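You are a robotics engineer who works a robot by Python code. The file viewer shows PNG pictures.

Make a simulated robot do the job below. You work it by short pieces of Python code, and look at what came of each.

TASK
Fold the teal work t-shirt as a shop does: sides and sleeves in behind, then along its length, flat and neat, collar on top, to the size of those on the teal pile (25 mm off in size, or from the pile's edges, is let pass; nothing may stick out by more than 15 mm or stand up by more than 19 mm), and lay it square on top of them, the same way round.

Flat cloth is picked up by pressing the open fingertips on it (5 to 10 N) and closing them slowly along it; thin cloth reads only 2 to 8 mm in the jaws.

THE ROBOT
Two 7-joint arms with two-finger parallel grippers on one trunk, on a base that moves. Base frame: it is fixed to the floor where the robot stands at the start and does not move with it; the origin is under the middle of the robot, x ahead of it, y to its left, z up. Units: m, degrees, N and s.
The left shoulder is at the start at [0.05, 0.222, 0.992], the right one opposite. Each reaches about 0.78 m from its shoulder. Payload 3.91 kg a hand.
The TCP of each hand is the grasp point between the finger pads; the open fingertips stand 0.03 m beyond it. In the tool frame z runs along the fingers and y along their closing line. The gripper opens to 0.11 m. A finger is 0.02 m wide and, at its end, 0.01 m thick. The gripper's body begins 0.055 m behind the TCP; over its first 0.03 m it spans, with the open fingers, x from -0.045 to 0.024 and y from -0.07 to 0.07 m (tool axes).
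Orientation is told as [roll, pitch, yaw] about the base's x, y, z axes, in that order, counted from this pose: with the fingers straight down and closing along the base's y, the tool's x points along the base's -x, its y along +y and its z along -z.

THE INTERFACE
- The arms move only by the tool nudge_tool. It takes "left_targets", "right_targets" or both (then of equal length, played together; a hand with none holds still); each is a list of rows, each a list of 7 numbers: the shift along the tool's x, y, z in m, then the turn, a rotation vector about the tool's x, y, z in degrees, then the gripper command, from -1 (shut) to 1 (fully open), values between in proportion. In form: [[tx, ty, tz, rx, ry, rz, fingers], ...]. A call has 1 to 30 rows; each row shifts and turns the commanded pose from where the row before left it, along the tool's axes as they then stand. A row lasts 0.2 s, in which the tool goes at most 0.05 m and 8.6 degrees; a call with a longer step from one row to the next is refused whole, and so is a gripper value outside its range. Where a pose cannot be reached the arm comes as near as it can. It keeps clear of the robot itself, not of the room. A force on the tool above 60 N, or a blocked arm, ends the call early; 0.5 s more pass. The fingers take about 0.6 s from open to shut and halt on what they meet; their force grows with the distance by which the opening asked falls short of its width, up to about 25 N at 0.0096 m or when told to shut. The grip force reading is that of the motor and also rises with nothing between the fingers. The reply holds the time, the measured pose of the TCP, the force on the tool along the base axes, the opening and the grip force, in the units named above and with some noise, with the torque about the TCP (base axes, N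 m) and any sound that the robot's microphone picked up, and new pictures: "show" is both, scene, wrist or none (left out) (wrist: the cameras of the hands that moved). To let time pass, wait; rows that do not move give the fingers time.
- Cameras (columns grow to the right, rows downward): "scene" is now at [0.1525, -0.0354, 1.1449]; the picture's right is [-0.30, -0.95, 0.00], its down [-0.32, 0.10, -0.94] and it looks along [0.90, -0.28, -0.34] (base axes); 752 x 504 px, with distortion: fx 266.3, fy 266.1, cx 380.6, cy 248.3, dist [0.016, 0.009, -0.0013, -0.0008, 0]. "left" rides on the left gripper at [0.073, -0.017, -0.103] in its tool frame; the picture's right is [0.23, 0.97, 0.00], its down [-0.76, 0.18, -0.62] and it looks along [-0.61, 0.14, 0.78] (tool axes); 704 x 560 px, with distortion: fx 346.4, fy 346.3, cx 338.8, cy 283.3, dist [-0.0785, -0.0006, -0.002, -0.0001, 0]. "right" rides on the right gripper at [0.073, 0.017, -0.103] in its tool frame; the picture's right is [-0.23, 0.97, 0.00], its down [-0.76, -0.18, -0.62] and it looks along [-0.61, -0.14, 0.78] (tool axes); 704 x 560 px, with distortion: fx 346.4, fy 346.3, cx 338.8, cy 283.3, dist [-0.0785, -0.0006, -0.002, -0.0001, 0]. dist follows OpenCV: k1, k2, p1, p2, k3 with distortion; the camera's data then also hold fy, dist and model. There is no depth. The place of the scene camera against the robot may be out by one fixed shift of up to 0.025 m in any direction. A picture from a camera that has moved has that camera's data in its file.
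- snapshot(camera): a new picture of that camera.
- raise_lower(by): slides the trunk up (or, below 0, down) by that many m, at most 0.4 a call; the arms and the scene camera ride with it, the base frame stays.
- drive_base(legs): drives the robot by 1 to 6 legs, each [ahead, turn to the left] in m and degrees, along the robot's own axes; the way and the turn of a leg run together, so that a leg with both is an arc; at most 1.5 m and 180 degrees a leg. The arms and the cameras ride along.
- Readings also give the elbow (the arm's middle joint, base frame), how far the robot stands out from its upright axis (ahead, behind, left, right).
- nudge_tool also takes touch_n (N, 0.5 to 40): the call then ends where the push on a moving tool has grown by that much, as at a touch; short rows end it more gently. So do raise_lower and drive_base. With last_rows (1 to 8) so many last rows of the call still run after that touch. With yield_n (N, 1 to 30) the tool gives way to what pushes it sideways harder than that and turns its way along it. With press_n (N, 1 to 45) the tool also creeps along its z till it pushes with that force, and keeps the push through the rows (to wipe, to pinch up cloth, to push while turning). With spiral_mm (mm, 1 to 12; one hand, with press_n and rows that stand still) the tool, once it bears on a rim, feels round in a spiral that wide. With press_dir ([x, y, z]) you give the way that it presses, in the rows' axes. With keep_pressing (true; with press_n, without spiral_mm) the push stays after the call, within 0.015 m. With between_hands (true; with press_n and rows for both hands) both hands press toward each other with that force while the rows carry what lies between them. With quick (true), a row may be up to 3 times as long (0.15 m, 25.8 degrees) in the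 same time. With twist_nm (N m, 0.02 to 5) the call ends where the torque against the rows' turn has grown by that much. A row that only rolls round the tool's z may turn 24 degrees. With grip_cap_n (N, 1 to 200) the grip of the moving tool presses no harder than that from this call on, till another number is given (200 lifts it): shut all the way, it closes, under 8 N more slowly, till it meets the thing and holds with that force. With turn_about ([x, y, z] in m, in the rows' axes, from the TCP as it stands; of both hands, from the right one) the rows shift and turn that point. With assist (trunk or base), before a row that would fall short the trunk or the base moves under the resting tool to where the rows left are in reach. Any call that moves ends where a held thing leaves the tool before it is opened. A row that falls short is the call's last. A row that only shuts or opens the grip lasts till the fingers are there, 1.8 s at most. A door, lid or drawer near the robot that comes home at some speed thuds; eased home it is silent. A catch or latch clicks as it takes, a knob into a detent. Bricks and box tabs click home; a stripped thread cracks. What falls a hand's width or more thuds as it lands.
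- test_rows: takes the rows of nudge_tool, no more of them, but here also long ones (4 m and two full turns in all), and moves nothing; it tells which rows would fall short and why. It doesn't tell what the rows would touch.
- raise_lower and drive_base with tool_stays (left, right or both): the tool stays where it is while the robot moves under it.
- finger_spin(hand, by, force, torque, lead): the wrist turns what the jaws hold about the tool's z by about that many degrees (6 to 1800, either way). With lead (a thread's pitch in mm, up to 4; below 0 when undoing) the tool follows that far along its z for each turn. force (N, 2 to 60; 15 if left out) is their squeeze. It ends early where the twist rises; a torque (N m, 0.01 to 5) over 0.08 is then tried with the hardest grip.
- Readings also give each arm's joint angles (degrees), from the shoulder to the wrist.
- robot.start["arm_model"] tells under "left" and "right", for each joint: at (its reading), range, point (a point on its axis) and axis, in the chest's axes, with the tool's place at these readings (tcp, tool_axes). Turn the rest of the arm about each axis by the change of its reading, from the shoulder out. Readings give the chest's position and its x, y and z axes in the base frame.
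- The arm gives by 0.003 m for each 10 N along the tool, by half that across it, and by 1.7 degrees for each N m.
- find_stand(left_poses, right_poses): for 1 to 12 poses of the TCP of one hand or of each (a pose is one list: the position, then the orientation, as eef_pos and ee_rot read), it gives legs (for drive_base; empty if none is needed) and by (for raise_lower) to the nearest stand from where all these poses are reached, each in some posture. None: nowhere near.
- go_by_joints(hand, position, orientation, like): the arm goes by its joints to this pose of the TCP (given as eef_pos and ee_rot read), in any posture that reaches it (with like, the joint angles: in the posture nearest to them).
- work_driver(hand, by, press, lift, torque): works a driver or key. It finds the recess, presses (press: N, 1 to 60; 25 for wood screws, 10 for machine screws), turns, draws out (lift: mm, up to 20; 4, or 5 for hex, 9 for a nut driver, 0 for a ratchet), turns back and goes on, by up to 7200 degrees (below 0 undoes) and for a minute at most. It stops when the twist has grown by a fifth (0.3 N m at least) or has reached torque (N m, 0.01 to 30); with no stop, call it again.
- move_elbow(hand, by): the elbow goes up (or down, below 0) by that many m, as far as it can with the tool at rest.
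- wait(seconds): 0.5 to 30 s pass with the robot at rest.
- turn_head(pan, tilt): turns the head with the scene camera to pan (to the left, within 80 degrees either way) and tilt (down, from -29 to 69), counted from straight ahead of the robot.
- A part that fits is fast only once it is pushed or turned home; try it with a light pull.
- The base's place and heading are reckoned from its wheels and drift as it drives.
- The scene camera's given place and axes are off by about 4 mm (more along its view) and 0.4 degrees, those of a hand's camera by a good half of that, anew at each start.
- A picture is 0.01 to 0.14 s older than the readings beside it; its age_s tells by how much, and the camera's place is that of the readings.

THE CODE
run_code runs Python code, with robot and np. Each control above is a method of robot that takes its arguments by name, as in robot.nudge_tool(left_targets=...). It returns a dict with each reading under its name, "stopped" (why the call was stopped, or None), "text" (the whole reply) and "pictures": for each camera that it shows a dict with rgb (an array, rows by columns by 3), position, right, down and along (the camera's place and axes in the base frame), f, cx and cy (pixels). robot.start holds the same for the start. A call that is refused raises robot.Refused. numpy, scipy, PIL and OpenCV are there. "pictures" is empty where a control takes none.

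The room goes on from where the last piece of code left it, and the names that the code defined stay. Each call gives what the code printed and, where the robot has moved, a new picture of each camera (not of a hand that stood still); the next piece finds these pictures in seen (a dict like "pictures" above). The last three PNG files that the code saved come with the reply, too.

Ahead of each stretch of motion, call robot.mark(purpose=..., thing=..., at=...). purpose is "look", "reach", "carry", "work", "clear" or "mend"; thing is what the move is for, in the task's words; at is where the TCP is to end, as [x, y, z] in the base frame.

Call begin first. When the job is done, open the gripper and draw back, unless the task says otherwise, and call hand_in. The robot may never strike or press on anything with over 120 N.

Request:
begin()

```text
The code runs in /workdir/runs/start0.
t: 0.0
left_eef_pos: [0.4649, 0.0232, 1.056]
left_ee_rot: [0.0, 0.1, 0.1]
left_force: [0.0, 0.0, 0.0]
left_torque: [0.0, 0.0, 0.0]
left_width: 0.11
left_gripper_force: 0.0
left_joint angles: [134.4, 4.7, -114.7, 60.6, -42.6, 97.3, -130.9]
left_elbow: [0.269, 0.228, 1.195]
right_eef_pos: [0.3432, -0.3145, 1.1215]
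right_ee_rot: [0.0, -0.1, 0.0]
right_force: [0.0, 0.0, 0.0]
right_torque: [0.0, 0.0, 0.0]
right_width: 0.11
right_gripper_force: 0.0
right_joint angles: [-8.3, 134.9, 37.7, 89.8, -42.7, 108.4, -153.1]
right_elbow: [0.097, -0.424, 1.206]
trunk travel left (down, up): [-0.234, 0.248]
robot x, y, heading: [0.0008, 0.0011, -0.1]
stands out: [0.51, 0.29, 0.3, 0.5]
chest position: [0.0, -0.0, 0.9921]
chest axes: [[1.0, 0.0, 0.0], [0.0, 1.0, 0.0], [0.0, 0.0, 1.0]]
head pan, tilt: [-17.5, 19.7]
at 0 s; pictures: scene, right, left
```

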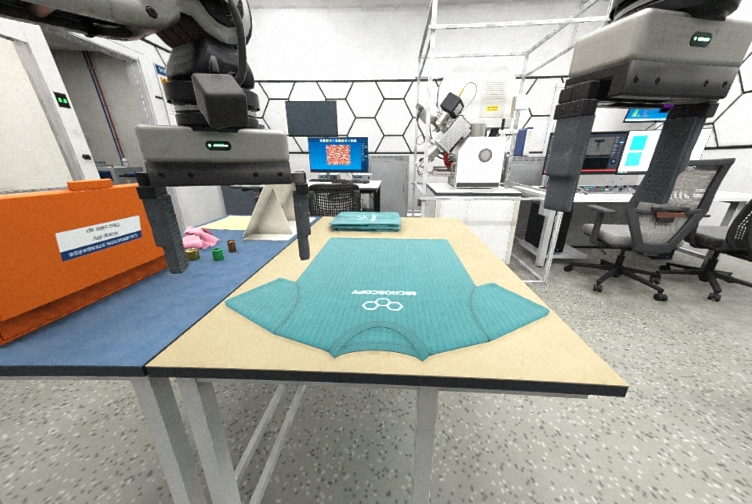

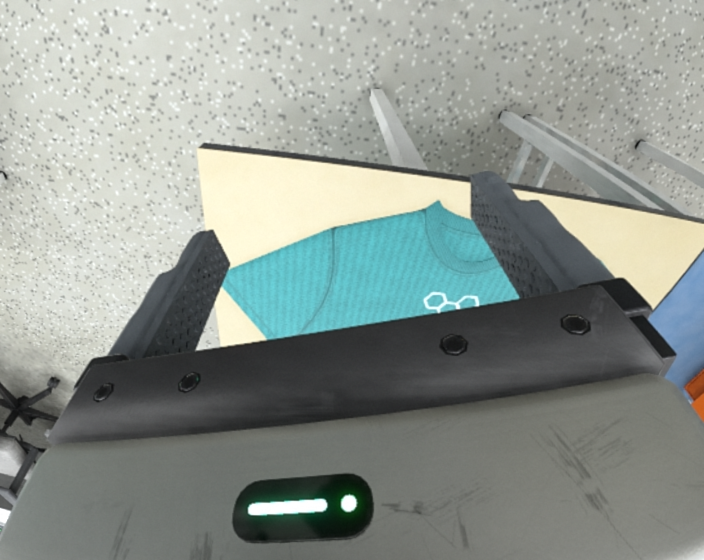

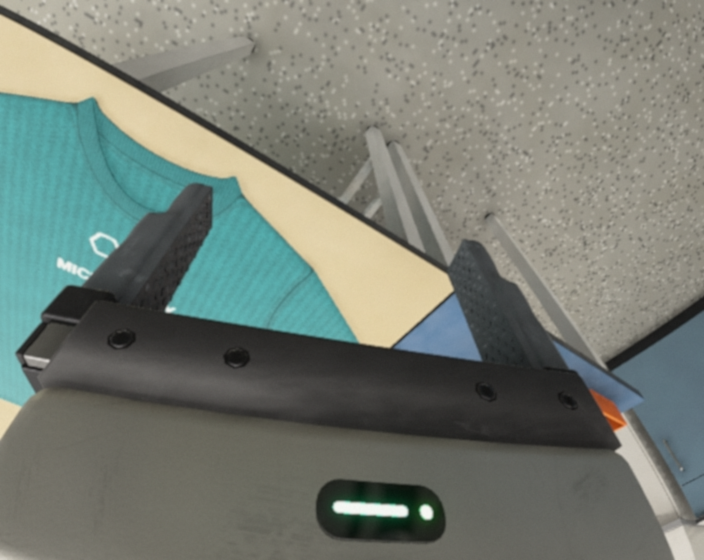

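```python
import cv2, json
from PIL import Image
print(robot.start.keys())
for k,v in robot.start.items():
    if k not in ('pictures','text'): print(k, v)
P0=robot.start['pictures']
for c,p in P0.items():
    print(c,{k:(v if k!='rgb' else v.shape) for k,v in p.items()})
im=P0['scene']['rgb']
Image.fromarray(im[190:400,200:640]).resize((1760,840),Image.LANCZOS).save('a.png')
Image.fromarray(im[200:250,310:420]).resize((1320,600),Image.LANCZOS).save('b.png')
import os; print(os.listdir('.'))
```

```text
dict_keys(['stopped', 'text', 't', 'left_eef_pos', 'left_ee_rot', 'left_force', 'left_torque', 'left_width', 'left_gripper_force', 'left_joint angles', 'left_elbow', 'right_eef_pos', 'right_ee_rot', 'right_force', 'right_torque', 'right_width', 'right_gripper_force', 'right_joint angles', 'right_elbow', 'trunk travel left (down, up)', 'robot x, y, heading', 'stands out', 'chest position', 'chest axes', 'head pan, tilt', 'pictures', 'arm_model'])
stopped None
t 0.0
left_eef_pos [0.4649, 0.0232, 1.056]
left_ee_rot [0.0, 0.1, 0.1]
left_force [0.0, 0.0, 0.0]
left_torque [0.0, 0.0, 0.0]
left_width 0.11
left_gripper_force 0.0
left_joint angles [134.4, 4.7, -114.7, 60.6, -42.6, 97.3, -130.9]
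left_elbow [0.269, 0.228, 1.195]
right_eef_pos [0.3432, -0.3145, 1.1215]
right_ee_rot [0.0, -0.1, 0.0]
right_force [0.0, 0.0, 0.0]
right_torque [0.0, 0.0, 0.0]
right_width 0.11
right_gripper_force 0.0
right_joint angles [-8.3, 134.9, 37.7, 89.8, -42.7, 108.4, -153.1]
right_elbow [0.097, -0.424, 1.206]
trunk travel left (down, up) [-0.234, 0.248]
robot x, y, heading [0.0008, 0.0011, -0.1]
stands out [0.51, 0.29, 0.3, 0.5]
chest position [0.0, -0.0, 0.9921]
chest axes [[1.0, 0.0, 0.0], [0.0, 1.0, 0.0], [0.0, 0.0, 1.0]]
head pan, tilt [-17.5, 19.7]
arm_model {'left': {'at': [134.44, 4.69, -114.75, 60.63, -42.64, 97.33, -130.93], 'range': [[-66.0, 170.0], [-23.0, 147.0], [-147.0, 147.0], [2.0, 144.0], [-164.0, 164.0], [-115.0, 115.0], [-172.0, 172.0]], 'point': [[0.05, 0.1578, 0.0], [0.05, 0.2222, 0.0], [0.1135, 0.2295, 0.0623], [0.2687, 0.2285, 0.2027], [0.3377, 0.1698, 0.229], [0.4651, 0.0232, 0.2539], [0.465, 0.0232, 0.1989]], 'axis': [[0.0, -1.0, 0.0], [-0.7002, 0.0, 0.7139], [-0.7116, -0.0818, -0.6979], [0.6114, 0.4173, -0.6723], [-0.6506, 0.7487, -0.1271], [0.7549, 0.6559, -0.0007], [0.0009, 0.0, 1.0]], 'slides': [False, False, False, False, False, False, False], 'tcp': [0.4649, 0.0232, 0.0639], 'tool_axes': [[-1.0, -0.001, 0.0009], [-0.001, 1.0, 0.0], [-0.0009, 0.0, -1.0]]}, 'right': {'at': [-8.33, 134.94, 37.75, 89.81, -42.67, 108.36, -153.06], 'range': [[-66.0, 170.0], [-23.0, 147.0], [-147.0, 147.0], [2.0, 144.0], [-164.0, 164.0], [-115.0, 115.0], [-172.0, 172.0]], 'point': [[0.05, -0.1578, 0.0], [0.05, -0.2222, 0.0], [0.0591, -0.2854, 0.0624], [0.0974, -0.4243, 0.2143], [0.1773, -0.3988, 0.2574], [0.3429, -0.3146, 0.3194], [0.343, -0.3146, 0.2644]], 'axis': [[0.0, -1.0, 0.0], [-0.9894, 0.0, 0.1449], [0.1024, -0.7079, 0.6989], [-0.5246, 0.5585, 0.6426], [0.8455, 0.43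, 0.3165], [-0.4532, 0.8914, -0.0005], [0.0016, 0.0002, -1.0]], 'slides': [False, False, False, False, False, False, False], 'tcp': [0.3432, -0.3146, 0.1294], 'tool_axes': [[-1.0, -0.0001, -0.0016], [-0.0001, 1.0, 0.0002], [0.0016, 0.0002, -1.0]]}}
scene {'position': array([ 0.1525, -0.0354,  1.1449]), 'right': array([-0.3005, -0.9538,  0.    ]), 'down': array([-0.3217,  0.1014, -0.9414]), 'along': array([ 0.8979, -0.2829, -0.3373]), 'f': 266.3, 'cx': 380.6, 'cy': 248.3, 'fy': 266.1, 'dist': array([ 0.016 ,  0.009 , -0.0013, -0.0008,  0.    ]), 'model': 'radial', 'age_s': 0.101, 'rgb': (504, 752, 3)}
right {'position': array([ 0.2698, -0.2972,  1.2235]), 'right': array([2.275e-01, 9.738e-01, 2.000e-04]), 'down': array([ 0.7611, -0.1779,  0.6238]), 'along': array([ 0.6075, -0.1417, -0.7816]), 'f': 346.4, 'cx': 338.8, 'cy': 283.3, 'fy': 346.3, 'dist': array([-0.0785, -0.0006, -0.002 , -0.0001,  0.    ]), 'model': 'radial', 'age_s': 0.087, 'rgb': (560, 704, 3)}
left {'position': array([0.3914, 0.006 , 1.1594]), 'right': array([-2.280e-01,  9.736e-01,  2.000e-04]), 'down': array([0.7626, 0.1784, 0.6218]), 'along': array([ 0.6055,  0.142 , -0.7831]), 'f': 346.4, 'cx': 338.8, 'cy': 283.3, 'fy': 346.3, 'dist': array([-0.0785, -0.0006, -0.002 , -0.0001,  0.    ]), 'model': 'radial', 'age_s': 0.088, 'rgb': (560, 704, 3)}
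['now.json', '.link', '.new', 'a.png', '.mark', '.shown', 'printed.txt', 'pics', 'b.png']
at 0 s; pictures: a.png, b.png
```

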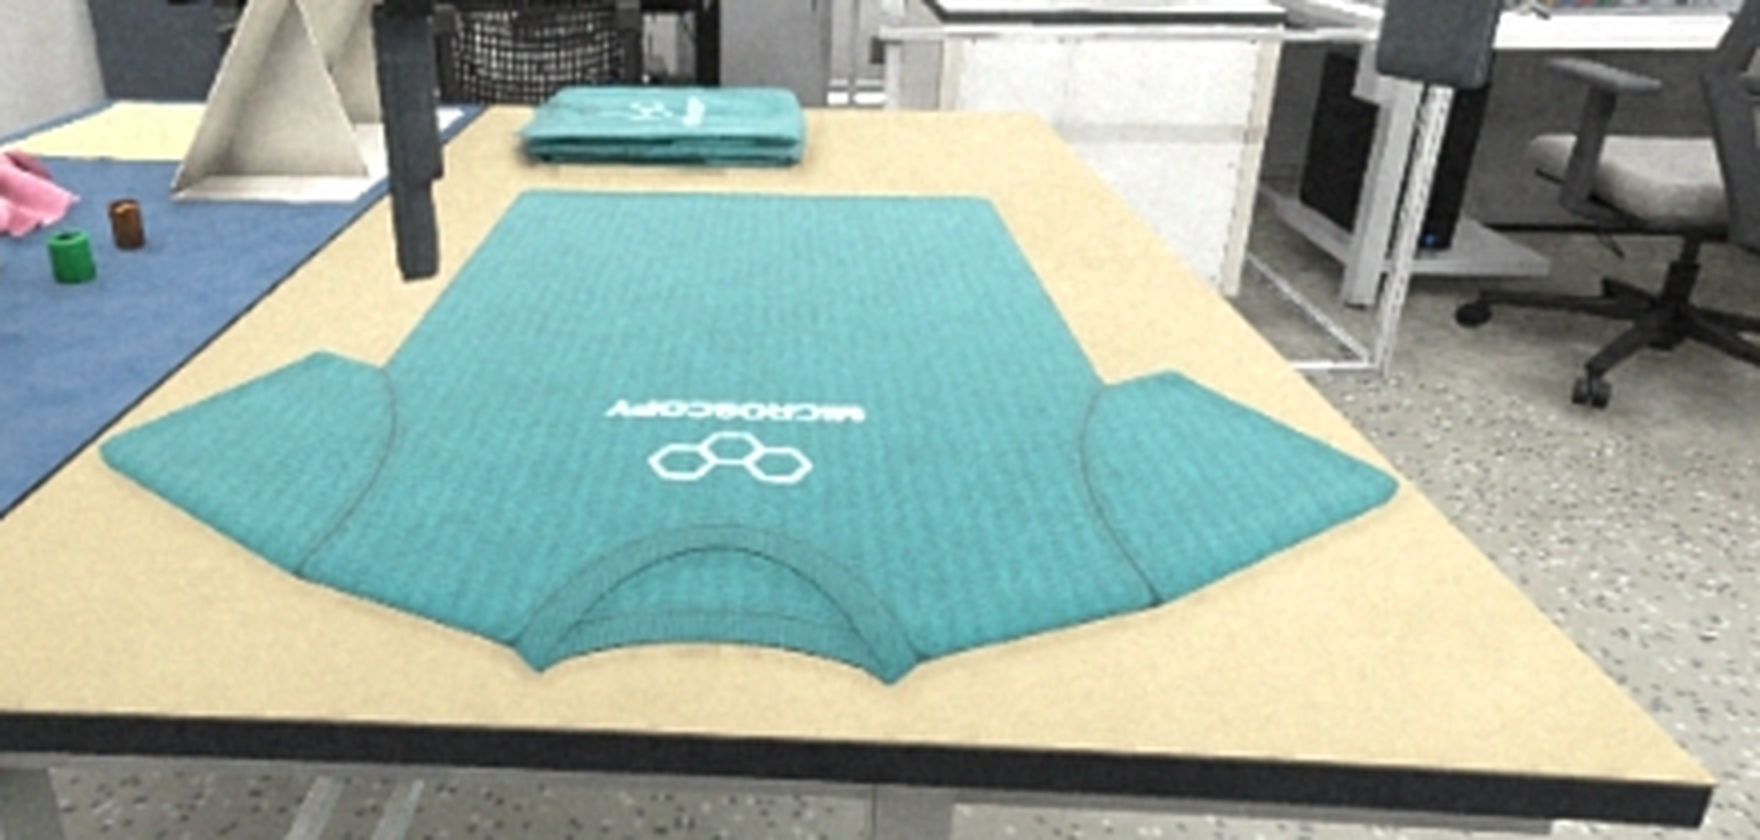

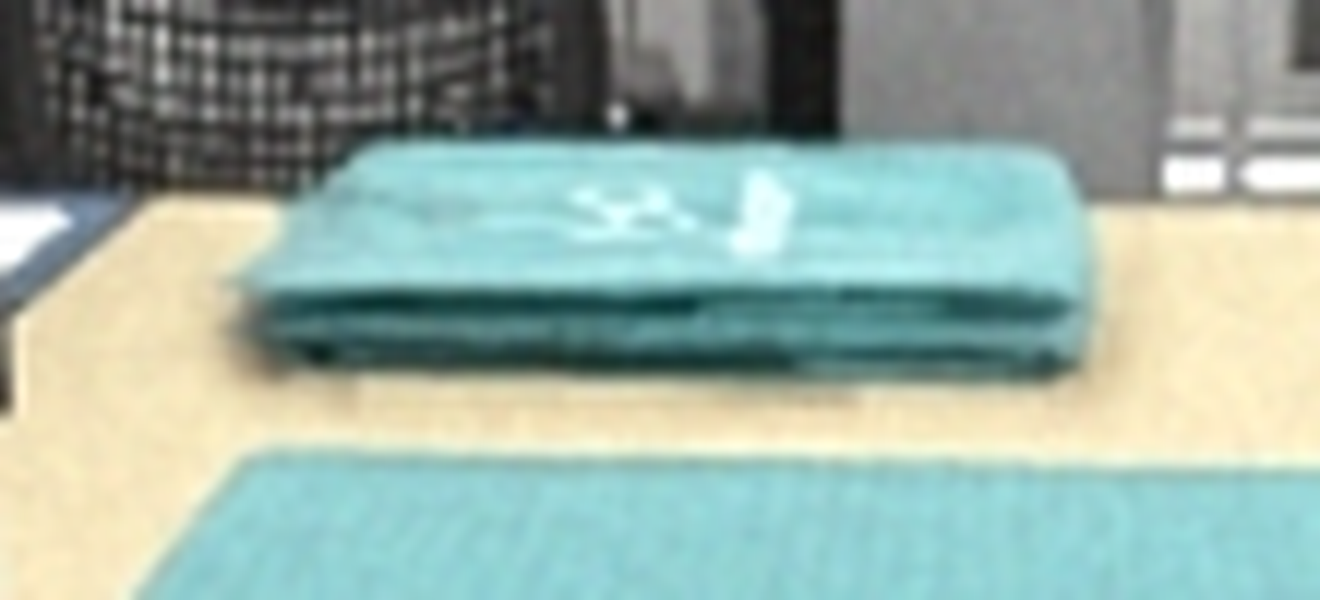

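```python
def Kd(p):
    return np.array([[p['f'],0,p['cx']],[0,p.get('fy',p['f']),p['cy']],[0,0,1.]]), np.array(p['dist'],float)
def Rc(p):
    R=np.array([p['right'],p['down'],p['along']],float)
    u,s,vt=np.linalg.svd(R); return u@vt
def ray(p,uv):
    K,d=Kd(p)
    n=cv2.undistortPointsIter(np.array(uv,float).reshape(-1,1,2),K,d,None,None,(cv2.TERM_CRITERIA_COUNT|cv2.TERM_CRITERIA_EPS,50,1e-9)).reshape(-1,2)
    r=np.c_[n,np.ones(len(n))]@Rc(p)
    return r/np.linalg.norm(r,axis=1,keepdims=True)
def onz(p,uv,z):
    r=ray(p,uv); o=np.array(p['position'])
    return o+r*((z-o[2])/r[:,2])[:,None]
def proj(p,X):
    K,d=Kd(p); X=np.array(X,float).reshape(-1,3)
    c=(X-np.array(p['position']))@Rc(p).T
    z=np.maximum(c[:,2],1e-3); x=c[:,0]/z; y=c[:,1]/z; r2=x*x+y*y
    k=1+d[0]*r2+d[1]*r2*r2+d[4]*r2**3
    xd=x*k+2*d[2]*x*y+d[3]*(r2+2*x*x); yd=y*k+d[2]*(r2+2*y*y)+2*d[3]*x*y
    uv=np.c_[K[0,0]*xd+K[0,2],K[1,1]*yd+K[1,2]]
    uv[(c[:,2]<0.01)|(r2>3.6)]=-1000
    return uv
def tri(obs):
    A=np.zeros((3,3));b=np.zeros(3);L=[]
    for p,uv in obs:
        r=ray(p,[uv])[0];o=np.array(p['position']);M=np.eye(3)-np.outer(r,r);A+=M;b+=M@o;L.append((M,o))
    X=np.linalg.solve(A,b)
    return X,[round(float(np.linalg.norm(M@(X-o))),4) for M,o in L]
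s,r_,l_=P0['scene'],P0['right'],P0['left']
print(tri([(s,(628,387)),(r_,(199,146))]))
print(tri([(s,(422.5,361)),(r_,(440,201)),(l_,(93,97))]))
print(tri([(r_,(440,201)),(l_,(93,97))]))
print(tri([(s,(335,357.5)),(l_,(236,178))]))
print(tri([(s,(146,366)),(l_,(453,292))]))
print(tri([(s,(489,341)),(r_,(335,227))]))
print(tri([(s,(275,334)),(l_,(313,269))]))
```

```text
(array([ 0.34849345, -0.49000526,  0.80481578]), [0.0044, 0.0044])
(array([ 0.49385011, -0.2153397 ,  0.79951757]), [0.006, 0.0039, 0.0045])
(array([ 0.49497478, -0.21246304,  0.80274758]), [0.0026, 0.0026])
(array([ 0.56109253, -0.07407862,  0.7833297 ]), [0.0007, 0.0007])
(array([0.67951613, 0.25968005, 0.75724359]), [0.0063, 0.0063])
(array([ 0.49264462, -0.35650435,  0.80846577]), [0.0032, 0.0032])
(array([0.66313495, 0.03478147, 0.7873972 ]), [0.0002, 0.0002])
at 0 s; pictures: none, as the robot has not moved
```

```python
from scipy.spatial.transform import Rotation as Rot
R0=np.diag([-1.,1,-1])
def Rtool(rpy): return Rot.from_euler('xyz',rpy,degrees=True).as_matrix()@R0
def topview(p,z,x0,x1,y0,y1,res=0.001,grid=0.1):
    xs=np.arange(x1,x0,-res); ys=np.arange(y1,y0,-res)
    X,Y=np.meshgrid(xs,ys,indexing='ij')
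    uv=proj(p,np.c_[X.ravel(),Y.ravel(),np.full(X.size,z)]).astype(np.float32)
    o=cv2.remap(p['rgb'],uv[:,0].reshape(X.shape),uv[:,1].reshape(X.shape),cv2.INTER_CUBIC)
    o=np.ascontiguousarray(o)
    if grid:
        for x in np.arange(np.ceil(x0/grid)*grid,x1,grid):
            i=int(round((x1-x)/res)); cv2.line(o,(0,i),(12,i),(255,0,0),1); cv2.putText(o,'%.2f'%x,(14,i+4),0,0.4,(255,0,0),1)
            for y in np.arange(np.ceil(y0/grid)*grid,y1,grid):
                j=int(round((y1-y)/res)); cv2.drawMarker(o,(j,i),(255,0,0),0,6,1)
        for y in np.arange(np.ceil(y0/grid)*grid,y1,grid):
            j=int(round((y1-y)/res)); cv2.putText(o,'%.2f'%y,(j-16,12),0,0.4,(255,0,0),1)
    return o
Image.fromarray(topview(s,0.795,0.2,2.0,-1.1,0.5,0.0016)).save('a.png')
im=cv2.resize(s['rgb'],None,fx=2.5,fy=2.5,interpolation=cv2.INTER_CUBIC)
for h in ('left','right'):
    R=Rtool(robot.start[h+'_ee_rot']); t=np.array(robot.start[h+'_eef_pos'])
    for sy in (-1,1):
        for dx in (-.01,.01):
            for dy in (.055,.065):
                uv=proj(s,t+R@np.array([dx,sy*dy,0.03]))[0]
                cv2.circle(im,tuple(int(round(a)) for a in (uv+.5)*2.5-.5),2,(255,0,0),-1)
Image.fromarray(im[300:800,300:1880]).save('b.png')
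```

```text
at 0 s; pictures: a.png, b.png
```

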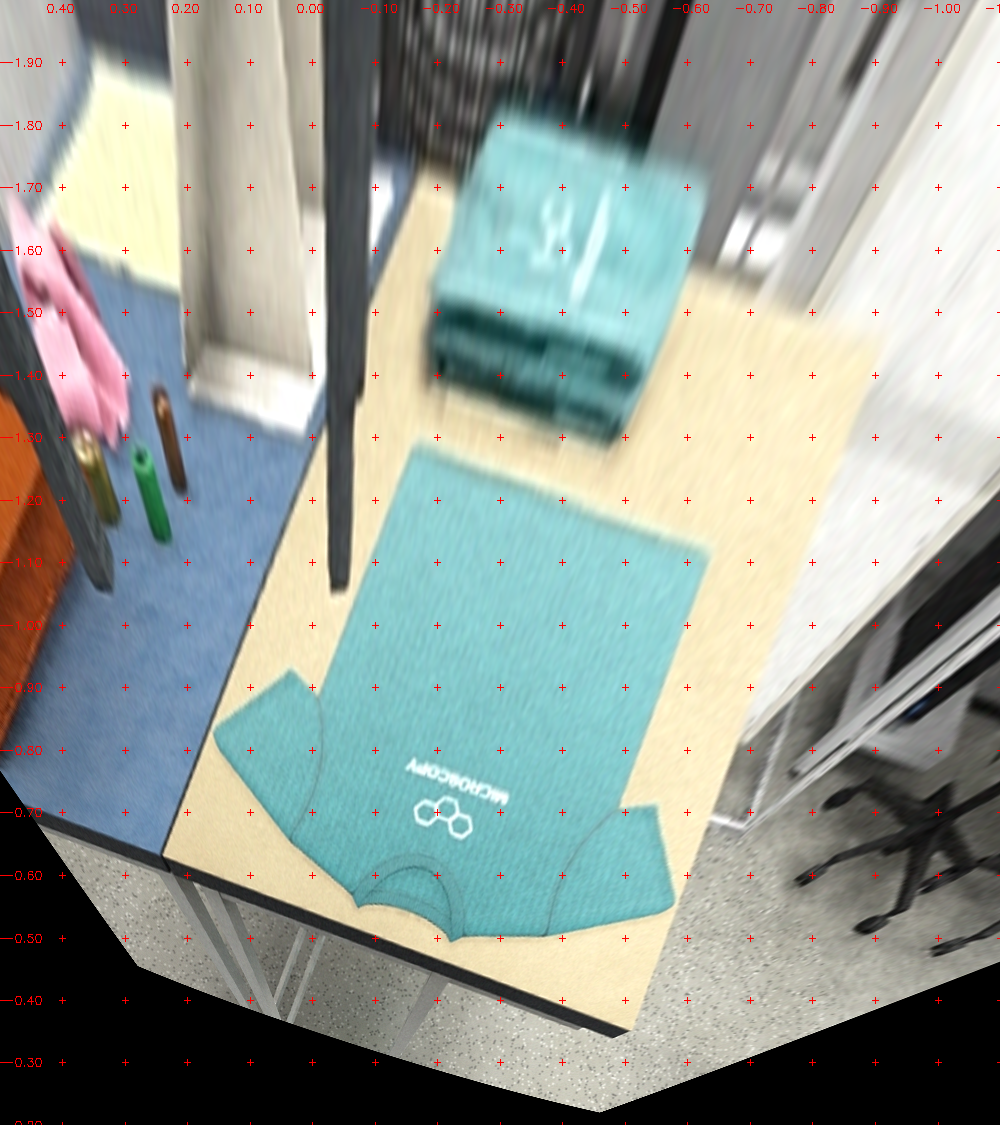

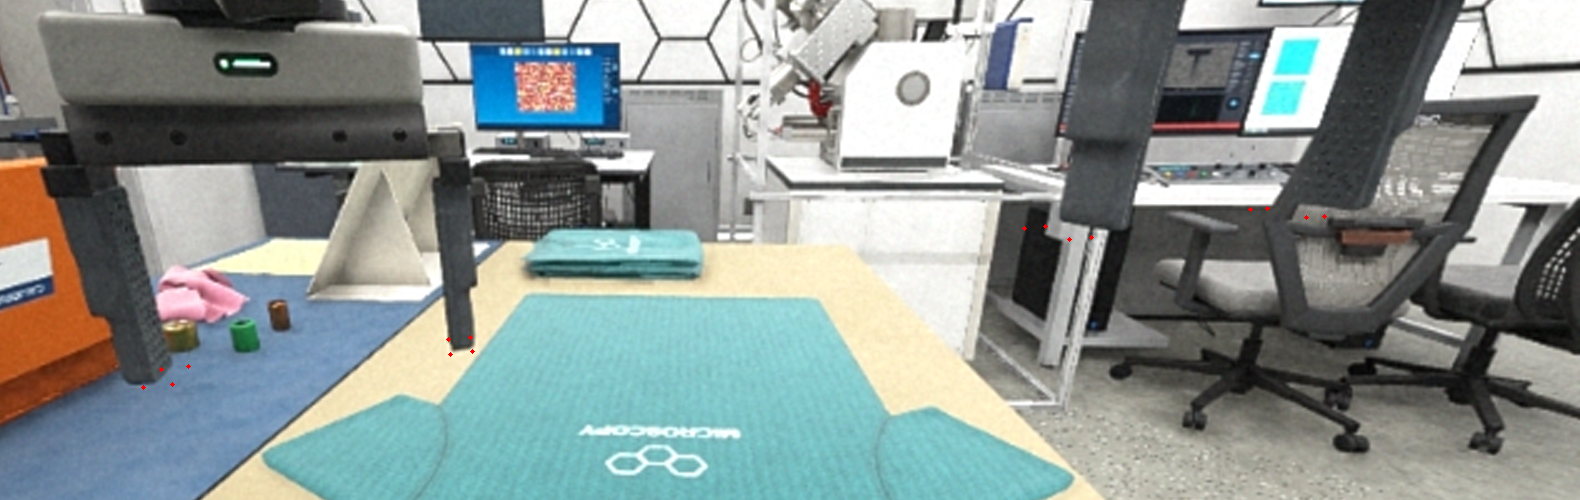

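```python
def snap(cam,n=4):
    ps=[robot.snapshot(camera=cam) for _ in range(n)]
    ps=[p['pictures'][cam] if 'pictures' in p else p for p in ps]
    q=dict(ps[-1]); q['rgb']=np.clip(np.mean([p['rgb'].astype(float) for p in ps],0)+.5,0,255).astype(np.uint8); return q
s=snap('scene',6); r_=snap('right',3); l_=snap('left',3)
def tiles(L,h=14,k=10,cols=6):
    T=[]
    for p,(u,v) in L:
        u=int(round(u));v=int(round(v))
        im=cv2.copyMakeBorder(p['rgb'],h,h,h,h,cv2.BORDER_CONSTANT)[v:v+2*h+1,u:u+2*h+1]
        t=cv2.resize(im,None,fx=k,fy=k,interpolation=cv2.INTER_CUBIC)
        for a in range(-10,11,5):
            for b in range(-10,11,5):
                cv2.circle(t,(int((h+a+.5)*k),int((h+b+.5)*k)),2 if (a or b) else 3,(255,0,0),-1)
        cv2.putText(t,'%d,%d'%(u,v),(3,14),0,0.55,(255,0,255),2); t[:,-2:]=0;t[-2:]=0
        T.append(t)
    while len(T)%cols: T.append(T[0]*0)
    return np.vstack([np.hstack(T[i:i+cols]) for i in range(0,len(T),cols)])
L=[(s,(628,387)),(r_,(199,146)),(s,(422,361)),(r_,(440,201)),(l_,(93,97)),(s,(335,357)),(l_,(236,178)),(s,(146,366)),(l_,(453,292)),(s,(489,341)),(r_,(335,227)),(s,(275,334)),(l_,(313,269)),(s,(178,272)),(s,(305,259)),(s,(560,210)),(s,(655,202)),(r_,(656,309))]
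Image.fromarray(tiles(L)).save('a.png')
print(s['position'],r_['position'],l_['position'])
```

```text
[ 0.1525 -0.0354  1.1449] [ 0.2698 -0.2972  1.2235] [0.3914 0.006  1.1594]
at 0 s; pictures: a.png
```

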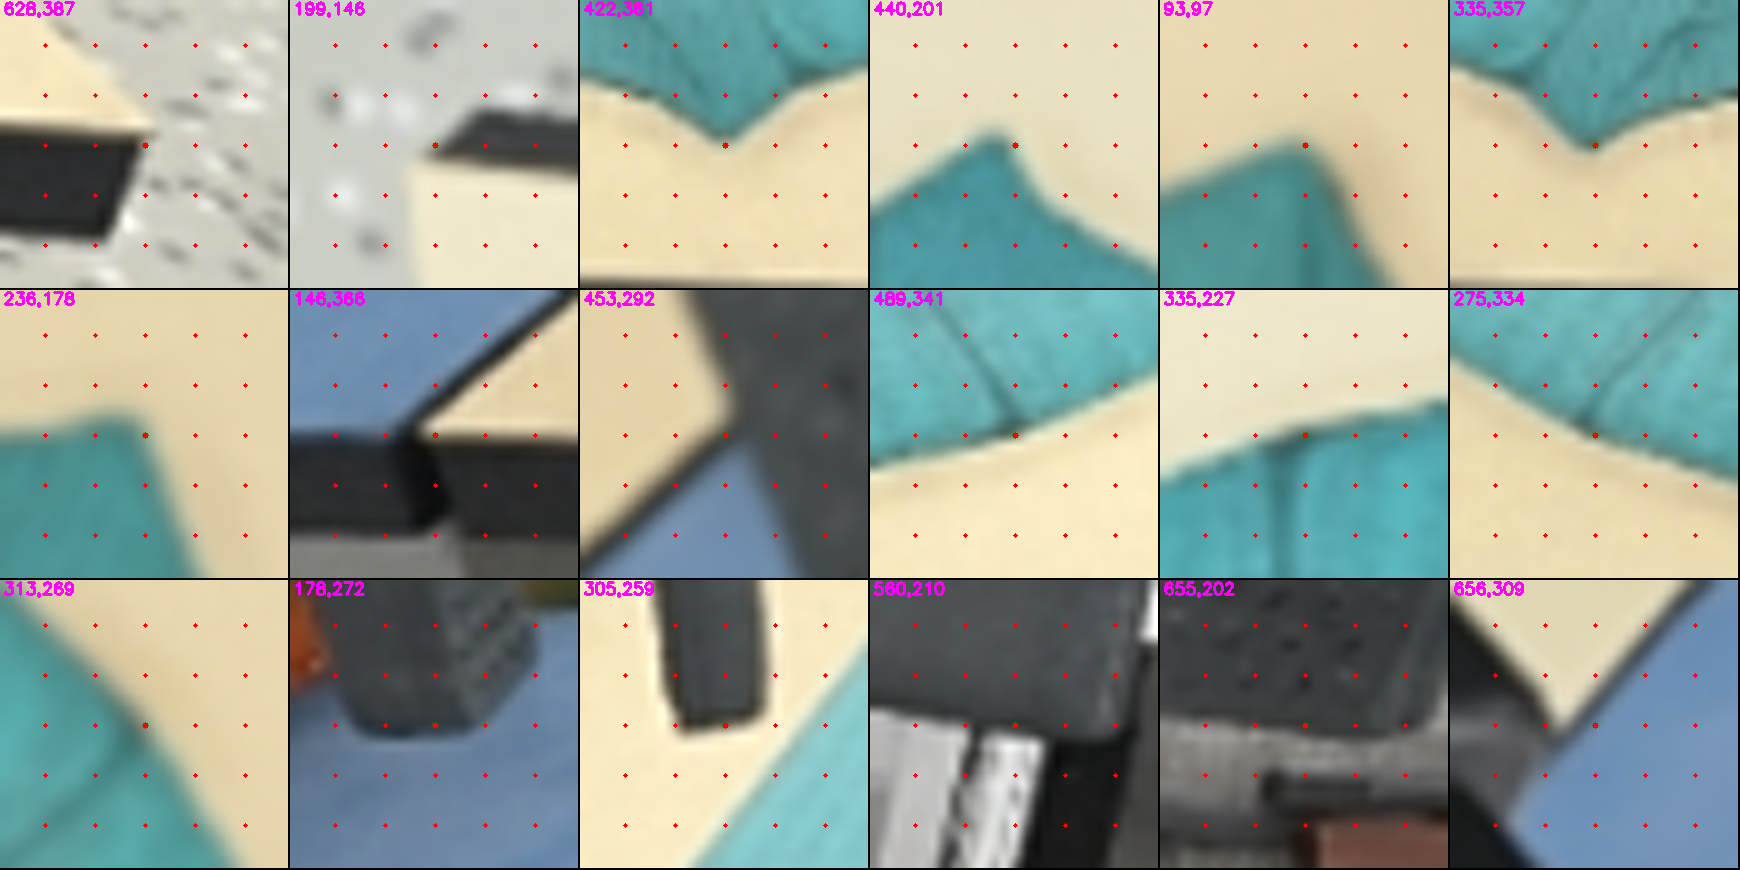

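```python
from scipy.optimize import least_squares
def adj(p,dp,dr):
    q=dict(p); R=Rc(p); R2=Rot.from_rotvec(dr).as_matrix()@R
    q['position']=np.array(p['position'])+dp; q['right'],q['down'],q['along']=R2; return q
M=[({'s':(628.5,385.7),'r':(197,147)},0),({'s':(422,361),'r':(438,199),'l':(92.5,95.8)},.003),({'s':(334.5,357.8),'l':(235,175.8)},.003),({'s':(489,341),'r':(332.7,227.2)},.003),({'s':(274,333.6),'l':(312.8,268.8)},.003)]
def tip(h,dx,dy):
    return np.array(robot.start[h+'_eef_pos'])+Rtool(robot.start[h+'_ee_rot'])@np.array([dx,dy,0.03])
F=[(tip('left',.009,.06),(176,273.3)),(tip('left',.009,-.06),(304.7,259.3)),(tip('right',.009,.064),(569.5,211.5)),(tip('right',.009,-.055),(662,203.3))]
def res(x):
    c={'s':adj(s,x[0:3],x[3:6]),'r':adj(r_,x[6:9],x[9:12]),'l':adj(l_,x[12:15],x[15:18])}
    o=[]
    for i,(m,dz) in enumerate(M):
        X=[x[19+2*i],x[20+2*i],x[18]+dz]
        for k,uv in m.items(): o+=list((proj(c[k],X)[0]-uv)/0.6)
    for X,uv in F: o+=list((proj(c['s'],X)[0]-uv)/1.5)
    o+=list(x[0:3]/.02)+list(x[3:6]/.006)+list(x[6:9]/.002)+list(x[9:12]/.004)+list(x[12:15]/.002)+list(x[15:18]/.004)
    return np.array(o)
x0=np.r_[np.zeros(18),.79,np.concatenate([onz(s,[m['s']],.79)[0,:2] for m,_ in M])]
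f=least_squares(res,x0); print(np.round(f.x,4)); print(np.round(f.fun,1))
cov=np.linalg.inv(f.jac.T@f.jac); print(np.round(np.sqrt(np.diag(cov))[:19],4))
SDP=f.x[:3].copy(); SDR=f.x[3:6].copy(); ZT=f.x[18]
sc=adj(s,SDP,SDR)
Image.fromarray(topview(sc,ZT,0.25,1.8,-1.0,0.35,0.0014)).save('a.png')
Image.fromarray(s['rgb'][200:250,310:420]).resize((1320,600),Image.LANCZOS).save('b.png')
Image.fromarray(s['rgb'][350:504,100:660]).resize((1680,462),Image.LANCZOS).save('c.png')
```

```text
[ 1.660e-02  3.800e-03 -6.500e-03  7.000e-04 -7.400e-03  1.700e-03
  2.300e-03  4.000e-04  8.000e-04  4.000e-03 -1.900e-03  1.000e-04
 -7.000e-04 -2.000e-04 -1.600e-03 -1.300e-03 -1.000e-04 -2.400e-03
  7.989e-01  3.589e-01 -4.940e-01  4.944e-01 -2.131e-01  5.479e-01
 -7.050e-02  5.041e-01 -3.583e-01  6.497e-01  3.250e-02]
[-0.1  0.5 -0.1  0.3  0.6  0.  -0.1  0.3  0.4 -0.1 -0.4 -0.1 -0.2 -0.1
  0.5 -0.7  0.4 -0.2 -0.4  0.1 -0.3 -0.   0.3  0.2  0.5  0.2 -1.7 -0.1
  0.9 -0.2  0.8  0.2 -0.3  0.1 -1.2  0.3  1.1  0.2  0.4  1.  -0.5  0.
 -0.4 -0.1 -0.8 -0.3 -0.  -0.6]
[0.0011 0.0017 0.0015 0.0049 0.0039 0.0024 0.0016 0.0018 0.0016 0.0033
 0.0035 0.0036 0.0017 0.0015 0.0016 0.0036 0.0033 0.0035 0.0034]
at 0 s; pictures: a.png, b.png, c.png
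```

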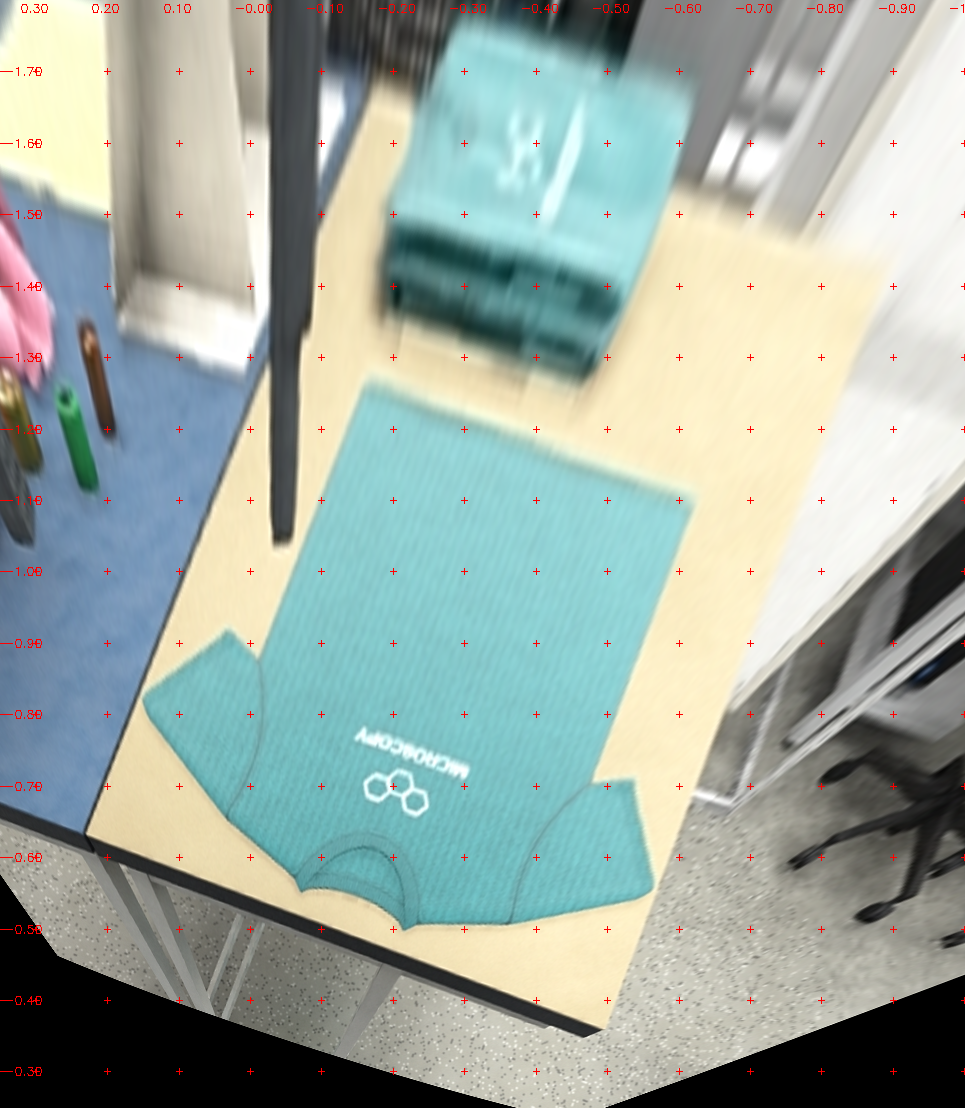

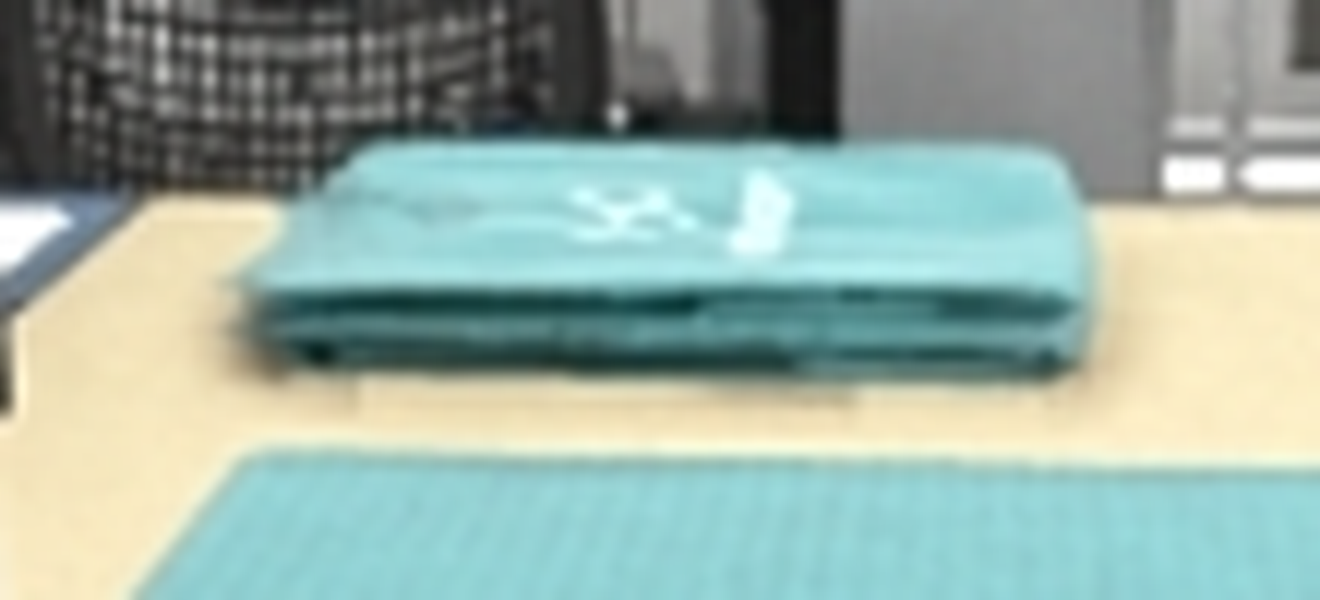

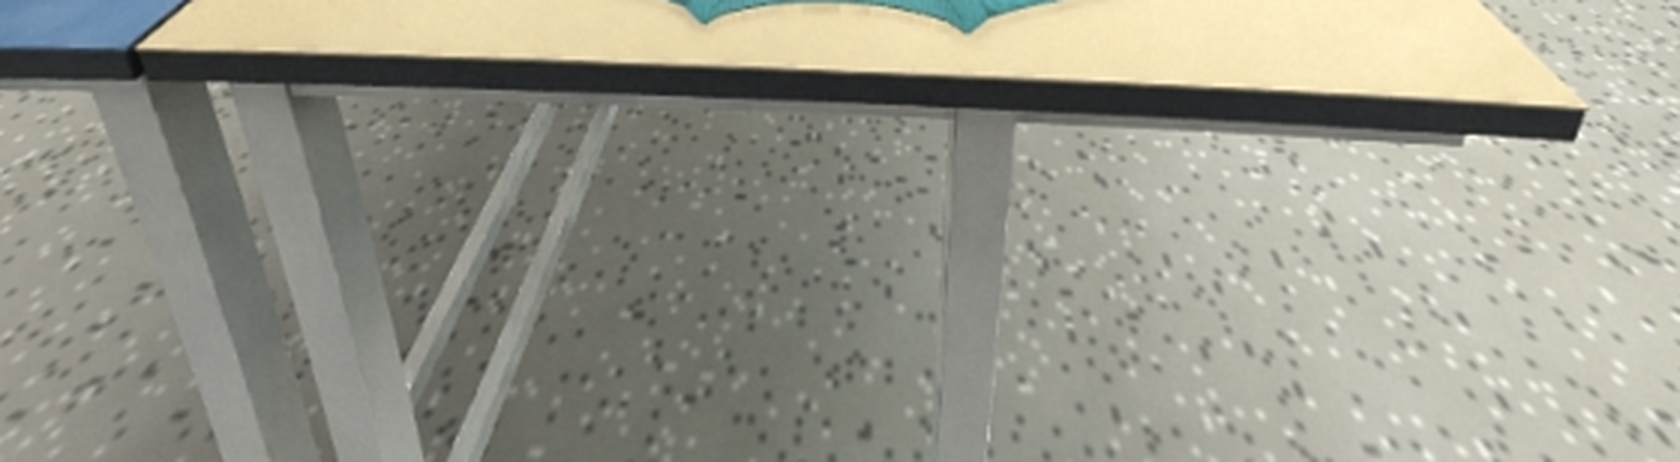

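```python
ZT=0.799
c=onz(sc,[(628.5,385.7),(144,365.5),(458.5,217.5),(322.5,216)],ZT); print(c)
d=c[1]-c[0]; print(np.linalg.norm(d), np.degrees(np.arctan2(d[1],d[0]))-90)
d=c[2]-c[0]; print(np.linalg.norm(d), np.degrees(np.arctan2(d[1],d[0])))
d=c[3]-c[1]; print(np.linalg.norm(d), np.degrees(np.arctan2(d[1],d[0])))
TO=c[0,:2].copy(); TA=np.radians(-20.4)
def T2B(uv,z=None):
    uv=np.array(uv,float); R=np.array([[np.cos(TA),-np.sin(TA)],[np.sin(TA),np.cos(TA)]])
    o=uv[...,:2]@R.T+TO
    if z is None and uv.shape[-1]==3: z=uv[...,2]
    if z is None: return o
    return np.concatenate([o,np.broadcast_to(z,o.shape[:-1])[...,None]],-1)
def B2T(X):
    X=np.array(X,float); R=np.array([[np.cos(TA),-np.sin(TA)],[np.sin(TA),np.cos(TA)]])
    o=X.copy(); o[...,:2]=(X[...,:2]-TO)@R; return o
def tview(p,z,u0,u1,v0,v1,res=0.001,grid=0.05):
    # seen from the table's right side: u to the right, v up
    us=np.arange(u0,u1,res); vs=np.arange(v1,v0,-res)
    V,U=np.meshgrid(vs,us,indexing='ij')
    uv=proj(p,T2B(np.c_[U.ravel(),V.ravel()],z)).astype(np.float32)
    o=np.ascontiguousarray(cv2.remap(p['rgb'],uv[:,0].reshape(U.shape),uv[:,1].reshape(U.shape),cv2.INTER_CUBIC))
    if grid:
        for v in np.arange(np.ceil(v0/grid)*grid,v1,grid):
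            i=int(round((v1-v)/res)); cv2.putText(o,'%.2f'%v,(2,i+4),0,0.4,(255,0,0),1)
            for u in np.arange(np.ceil(u0/grid)*grid,u1,grid):
                j=int(round((u-u0)/res)); cv2.drawMarker(o,(j,i),(255,0,0),0,4,1)
        for u in np.arange(np.ceil(u0/grid)*grid,u1,grid):
            j=int(round((u-u0)/res)); cv2.putText(o,'%.2f'%u,(j-16,12),0,0.4,(255,0,0),1)
    return o
Image.fromarray(tview(sc,ZT+.003,-.05,1.25,-.05,.85)).save('a.png')
Image.fromarray(tview(sc,ZT+.04,.7,1.25,.2,.8)).save('b.png')
Image.fromarray(tview(sc,0,-1.0,3.0,-2.2,.8,0.004,0.2)).save('c.png')
print(B2T([0,0,0]))
```

```text
[[ 0.35924092 -0.49461354  0.799     ]
 [ 0.63303268  0.23121915  0.799     ]
 [ 1.42352972 -0.89390243  0.799     ]
 [ 1.68048477 -0.17462392  0.799     ]]
0.7757544883970128 -20.667005765730778
1.1367243583767515 -20.56456827483046
1.12332740388725 -21.17922760555816
[-0.5091185   0.33837102  0.        ]
at 0 s; pictures: a.png, b.png, c.png
```

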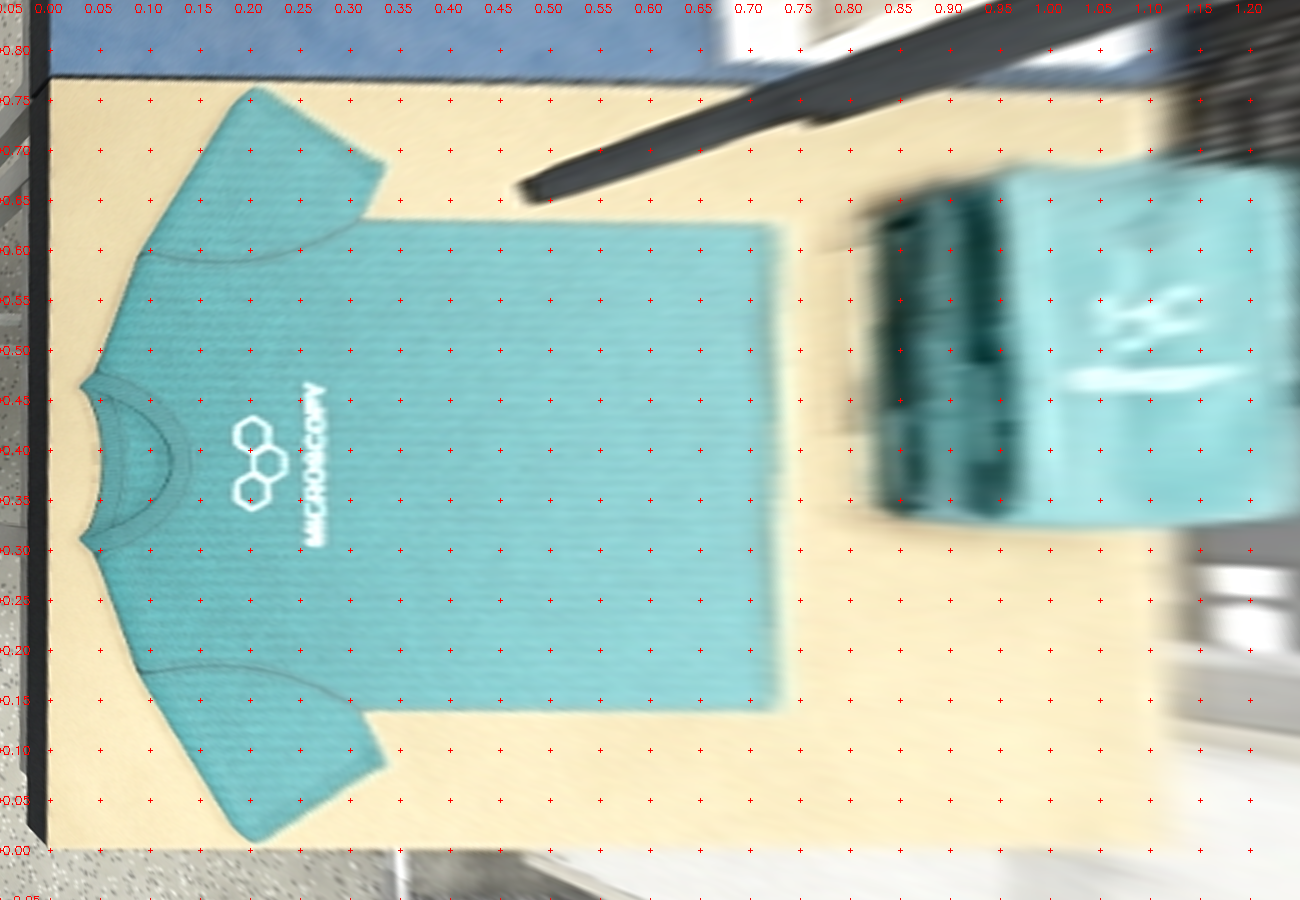

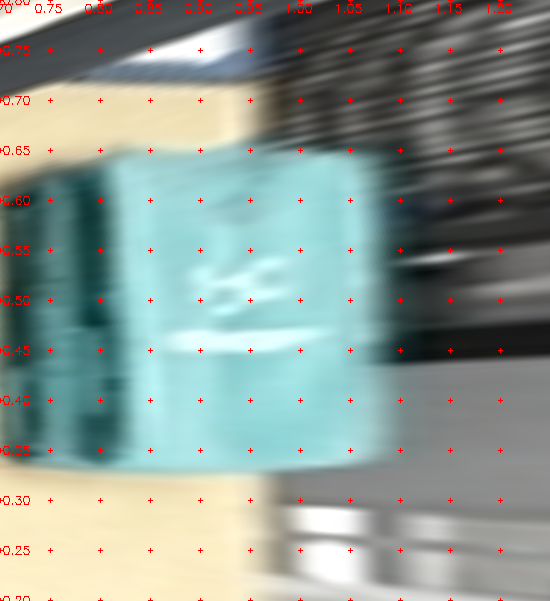

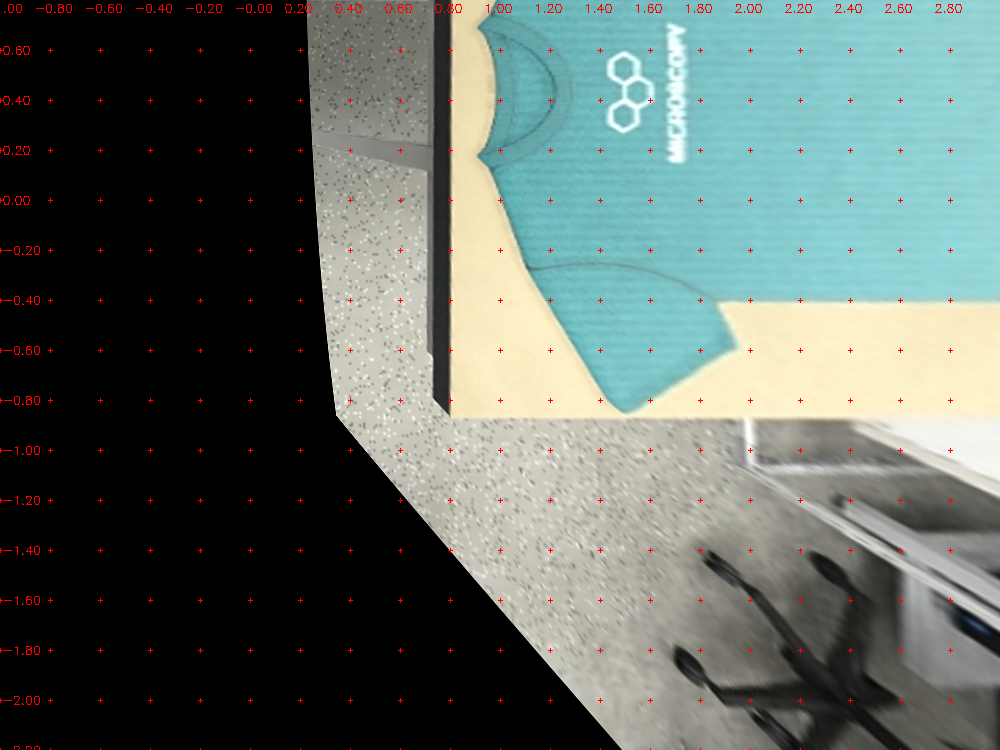

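```python
TA=np.radians(-20.6)
robot.mark(purpose="look",thing="floor beside the table",at=list(robot.start['right_eef_pos']))
st=robot.turn_head(pan=-75,tilt=45)
print(st['text'])
```

```text
t: 1.7
left_eef_pos: [0.4649, 0.0232, 1.056]
left_ee_rot: [0.0, 0.0, 0.1]
left_force: [0.0, -0.1, 0.0]
left_torque: [0.01, -0.01, 0.0]
left_width: 0.11
left_gripper_force: 0.1
left_joint angles: [134.4, 4.7, -114.7, 60.6, -42.6, 97.3, -130.9]
left_elbow: [0.269, 0.228, 1.195]
right_eef_pos: [0.3432, -0.3145, 1.1215]
right_ee_rot: [0.0, -0.1, 0.0]
right_force: [0.0, 0.0, 0.0]
right_torque: [0.0, 0.0, 0.0]
right_width: 0.11
right_gripper_force: 0.0
right_joint angles: [-8.3, 134.9, 37.7, 89.8, -42.7, 108.4, -153.1]
right_elbow: [0.097, -0.424, 1.206]
trunk travel left (down, up): [-0.234, 0.248]
robot x, y, heading: [0.0008, 0.0011, -0.1]
stands out: [0.51, 0.29, 0.3, 0.5]
chest position: [0.0, -0.0, 0.9921]
chest axes: [[1.0, 0.0, 0.0], [0.0, 1.0, 0.0], [0.0, 0.0, 1.0]]
head pan, tilt: [-75.0, 44.9]
at 2 s; pictures: scene
```

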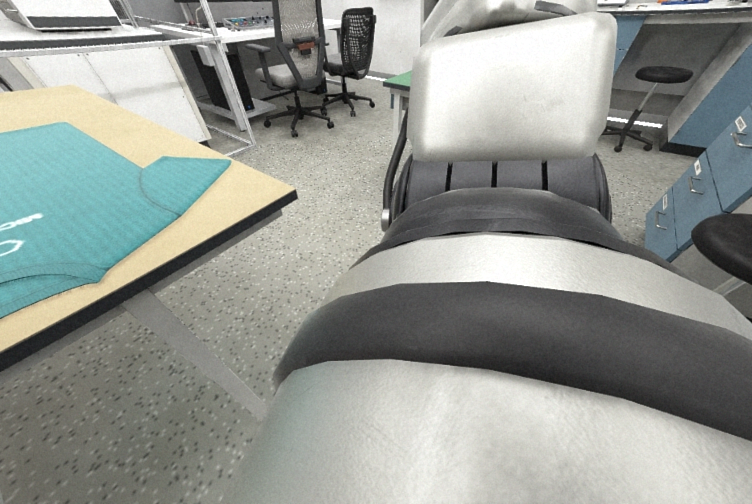

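```python
s2=adj(seen['scene'],SDP,SDR)
print(seen['scene']['position'])
A=[tview(p,0,-2.0,2.2,-2.8,1.2,0.007,0.4) for p in (s2,r_,l_)]
Image.fromarray(np.hstack(A)).save('a.png')
for n,uv,z in [('stool',(692,232),.55),('stool',(692,232),.65),('cab',(646,250),0.1),('green leg',(390,150),0),('green corner',(383,83),.8),('stool2',(630,140),0)]:
    print(n,z,B2T(onz(s2,[uv],z)))
print(B2T(onz(r_,[(60,380),(5,175)],0.05)))
Image.fromarray(s2['rgb']).resize((1504,1008),Image.LANCZOS).save('b.png')
```

```text
[ 0.066  -0.0965  1.0962]
stool 0.55 [[-0.80411654 -0.76018222  0.55      ]]
stool 0.65 [[-0.72930236 -0.56764592  0.65      ]]
cab 0.1 [[-0.95072946 -1.32038043  0.1       ]]
green leg 0 [[ 0.89274613 -1.70122216  0.        ]]
green corner 0.8 [[ 0.2962272 -0.7213506  0.8      ]]
stool2 0 [[-0.8562577  -3.18290921  0.        ]]
[[ 1.75078435 -1.3159709   0.05      ]
 [ 0.42444906 -1.03999398  0.05      ]]
at 2 s; pictures: a.png, b.png
```

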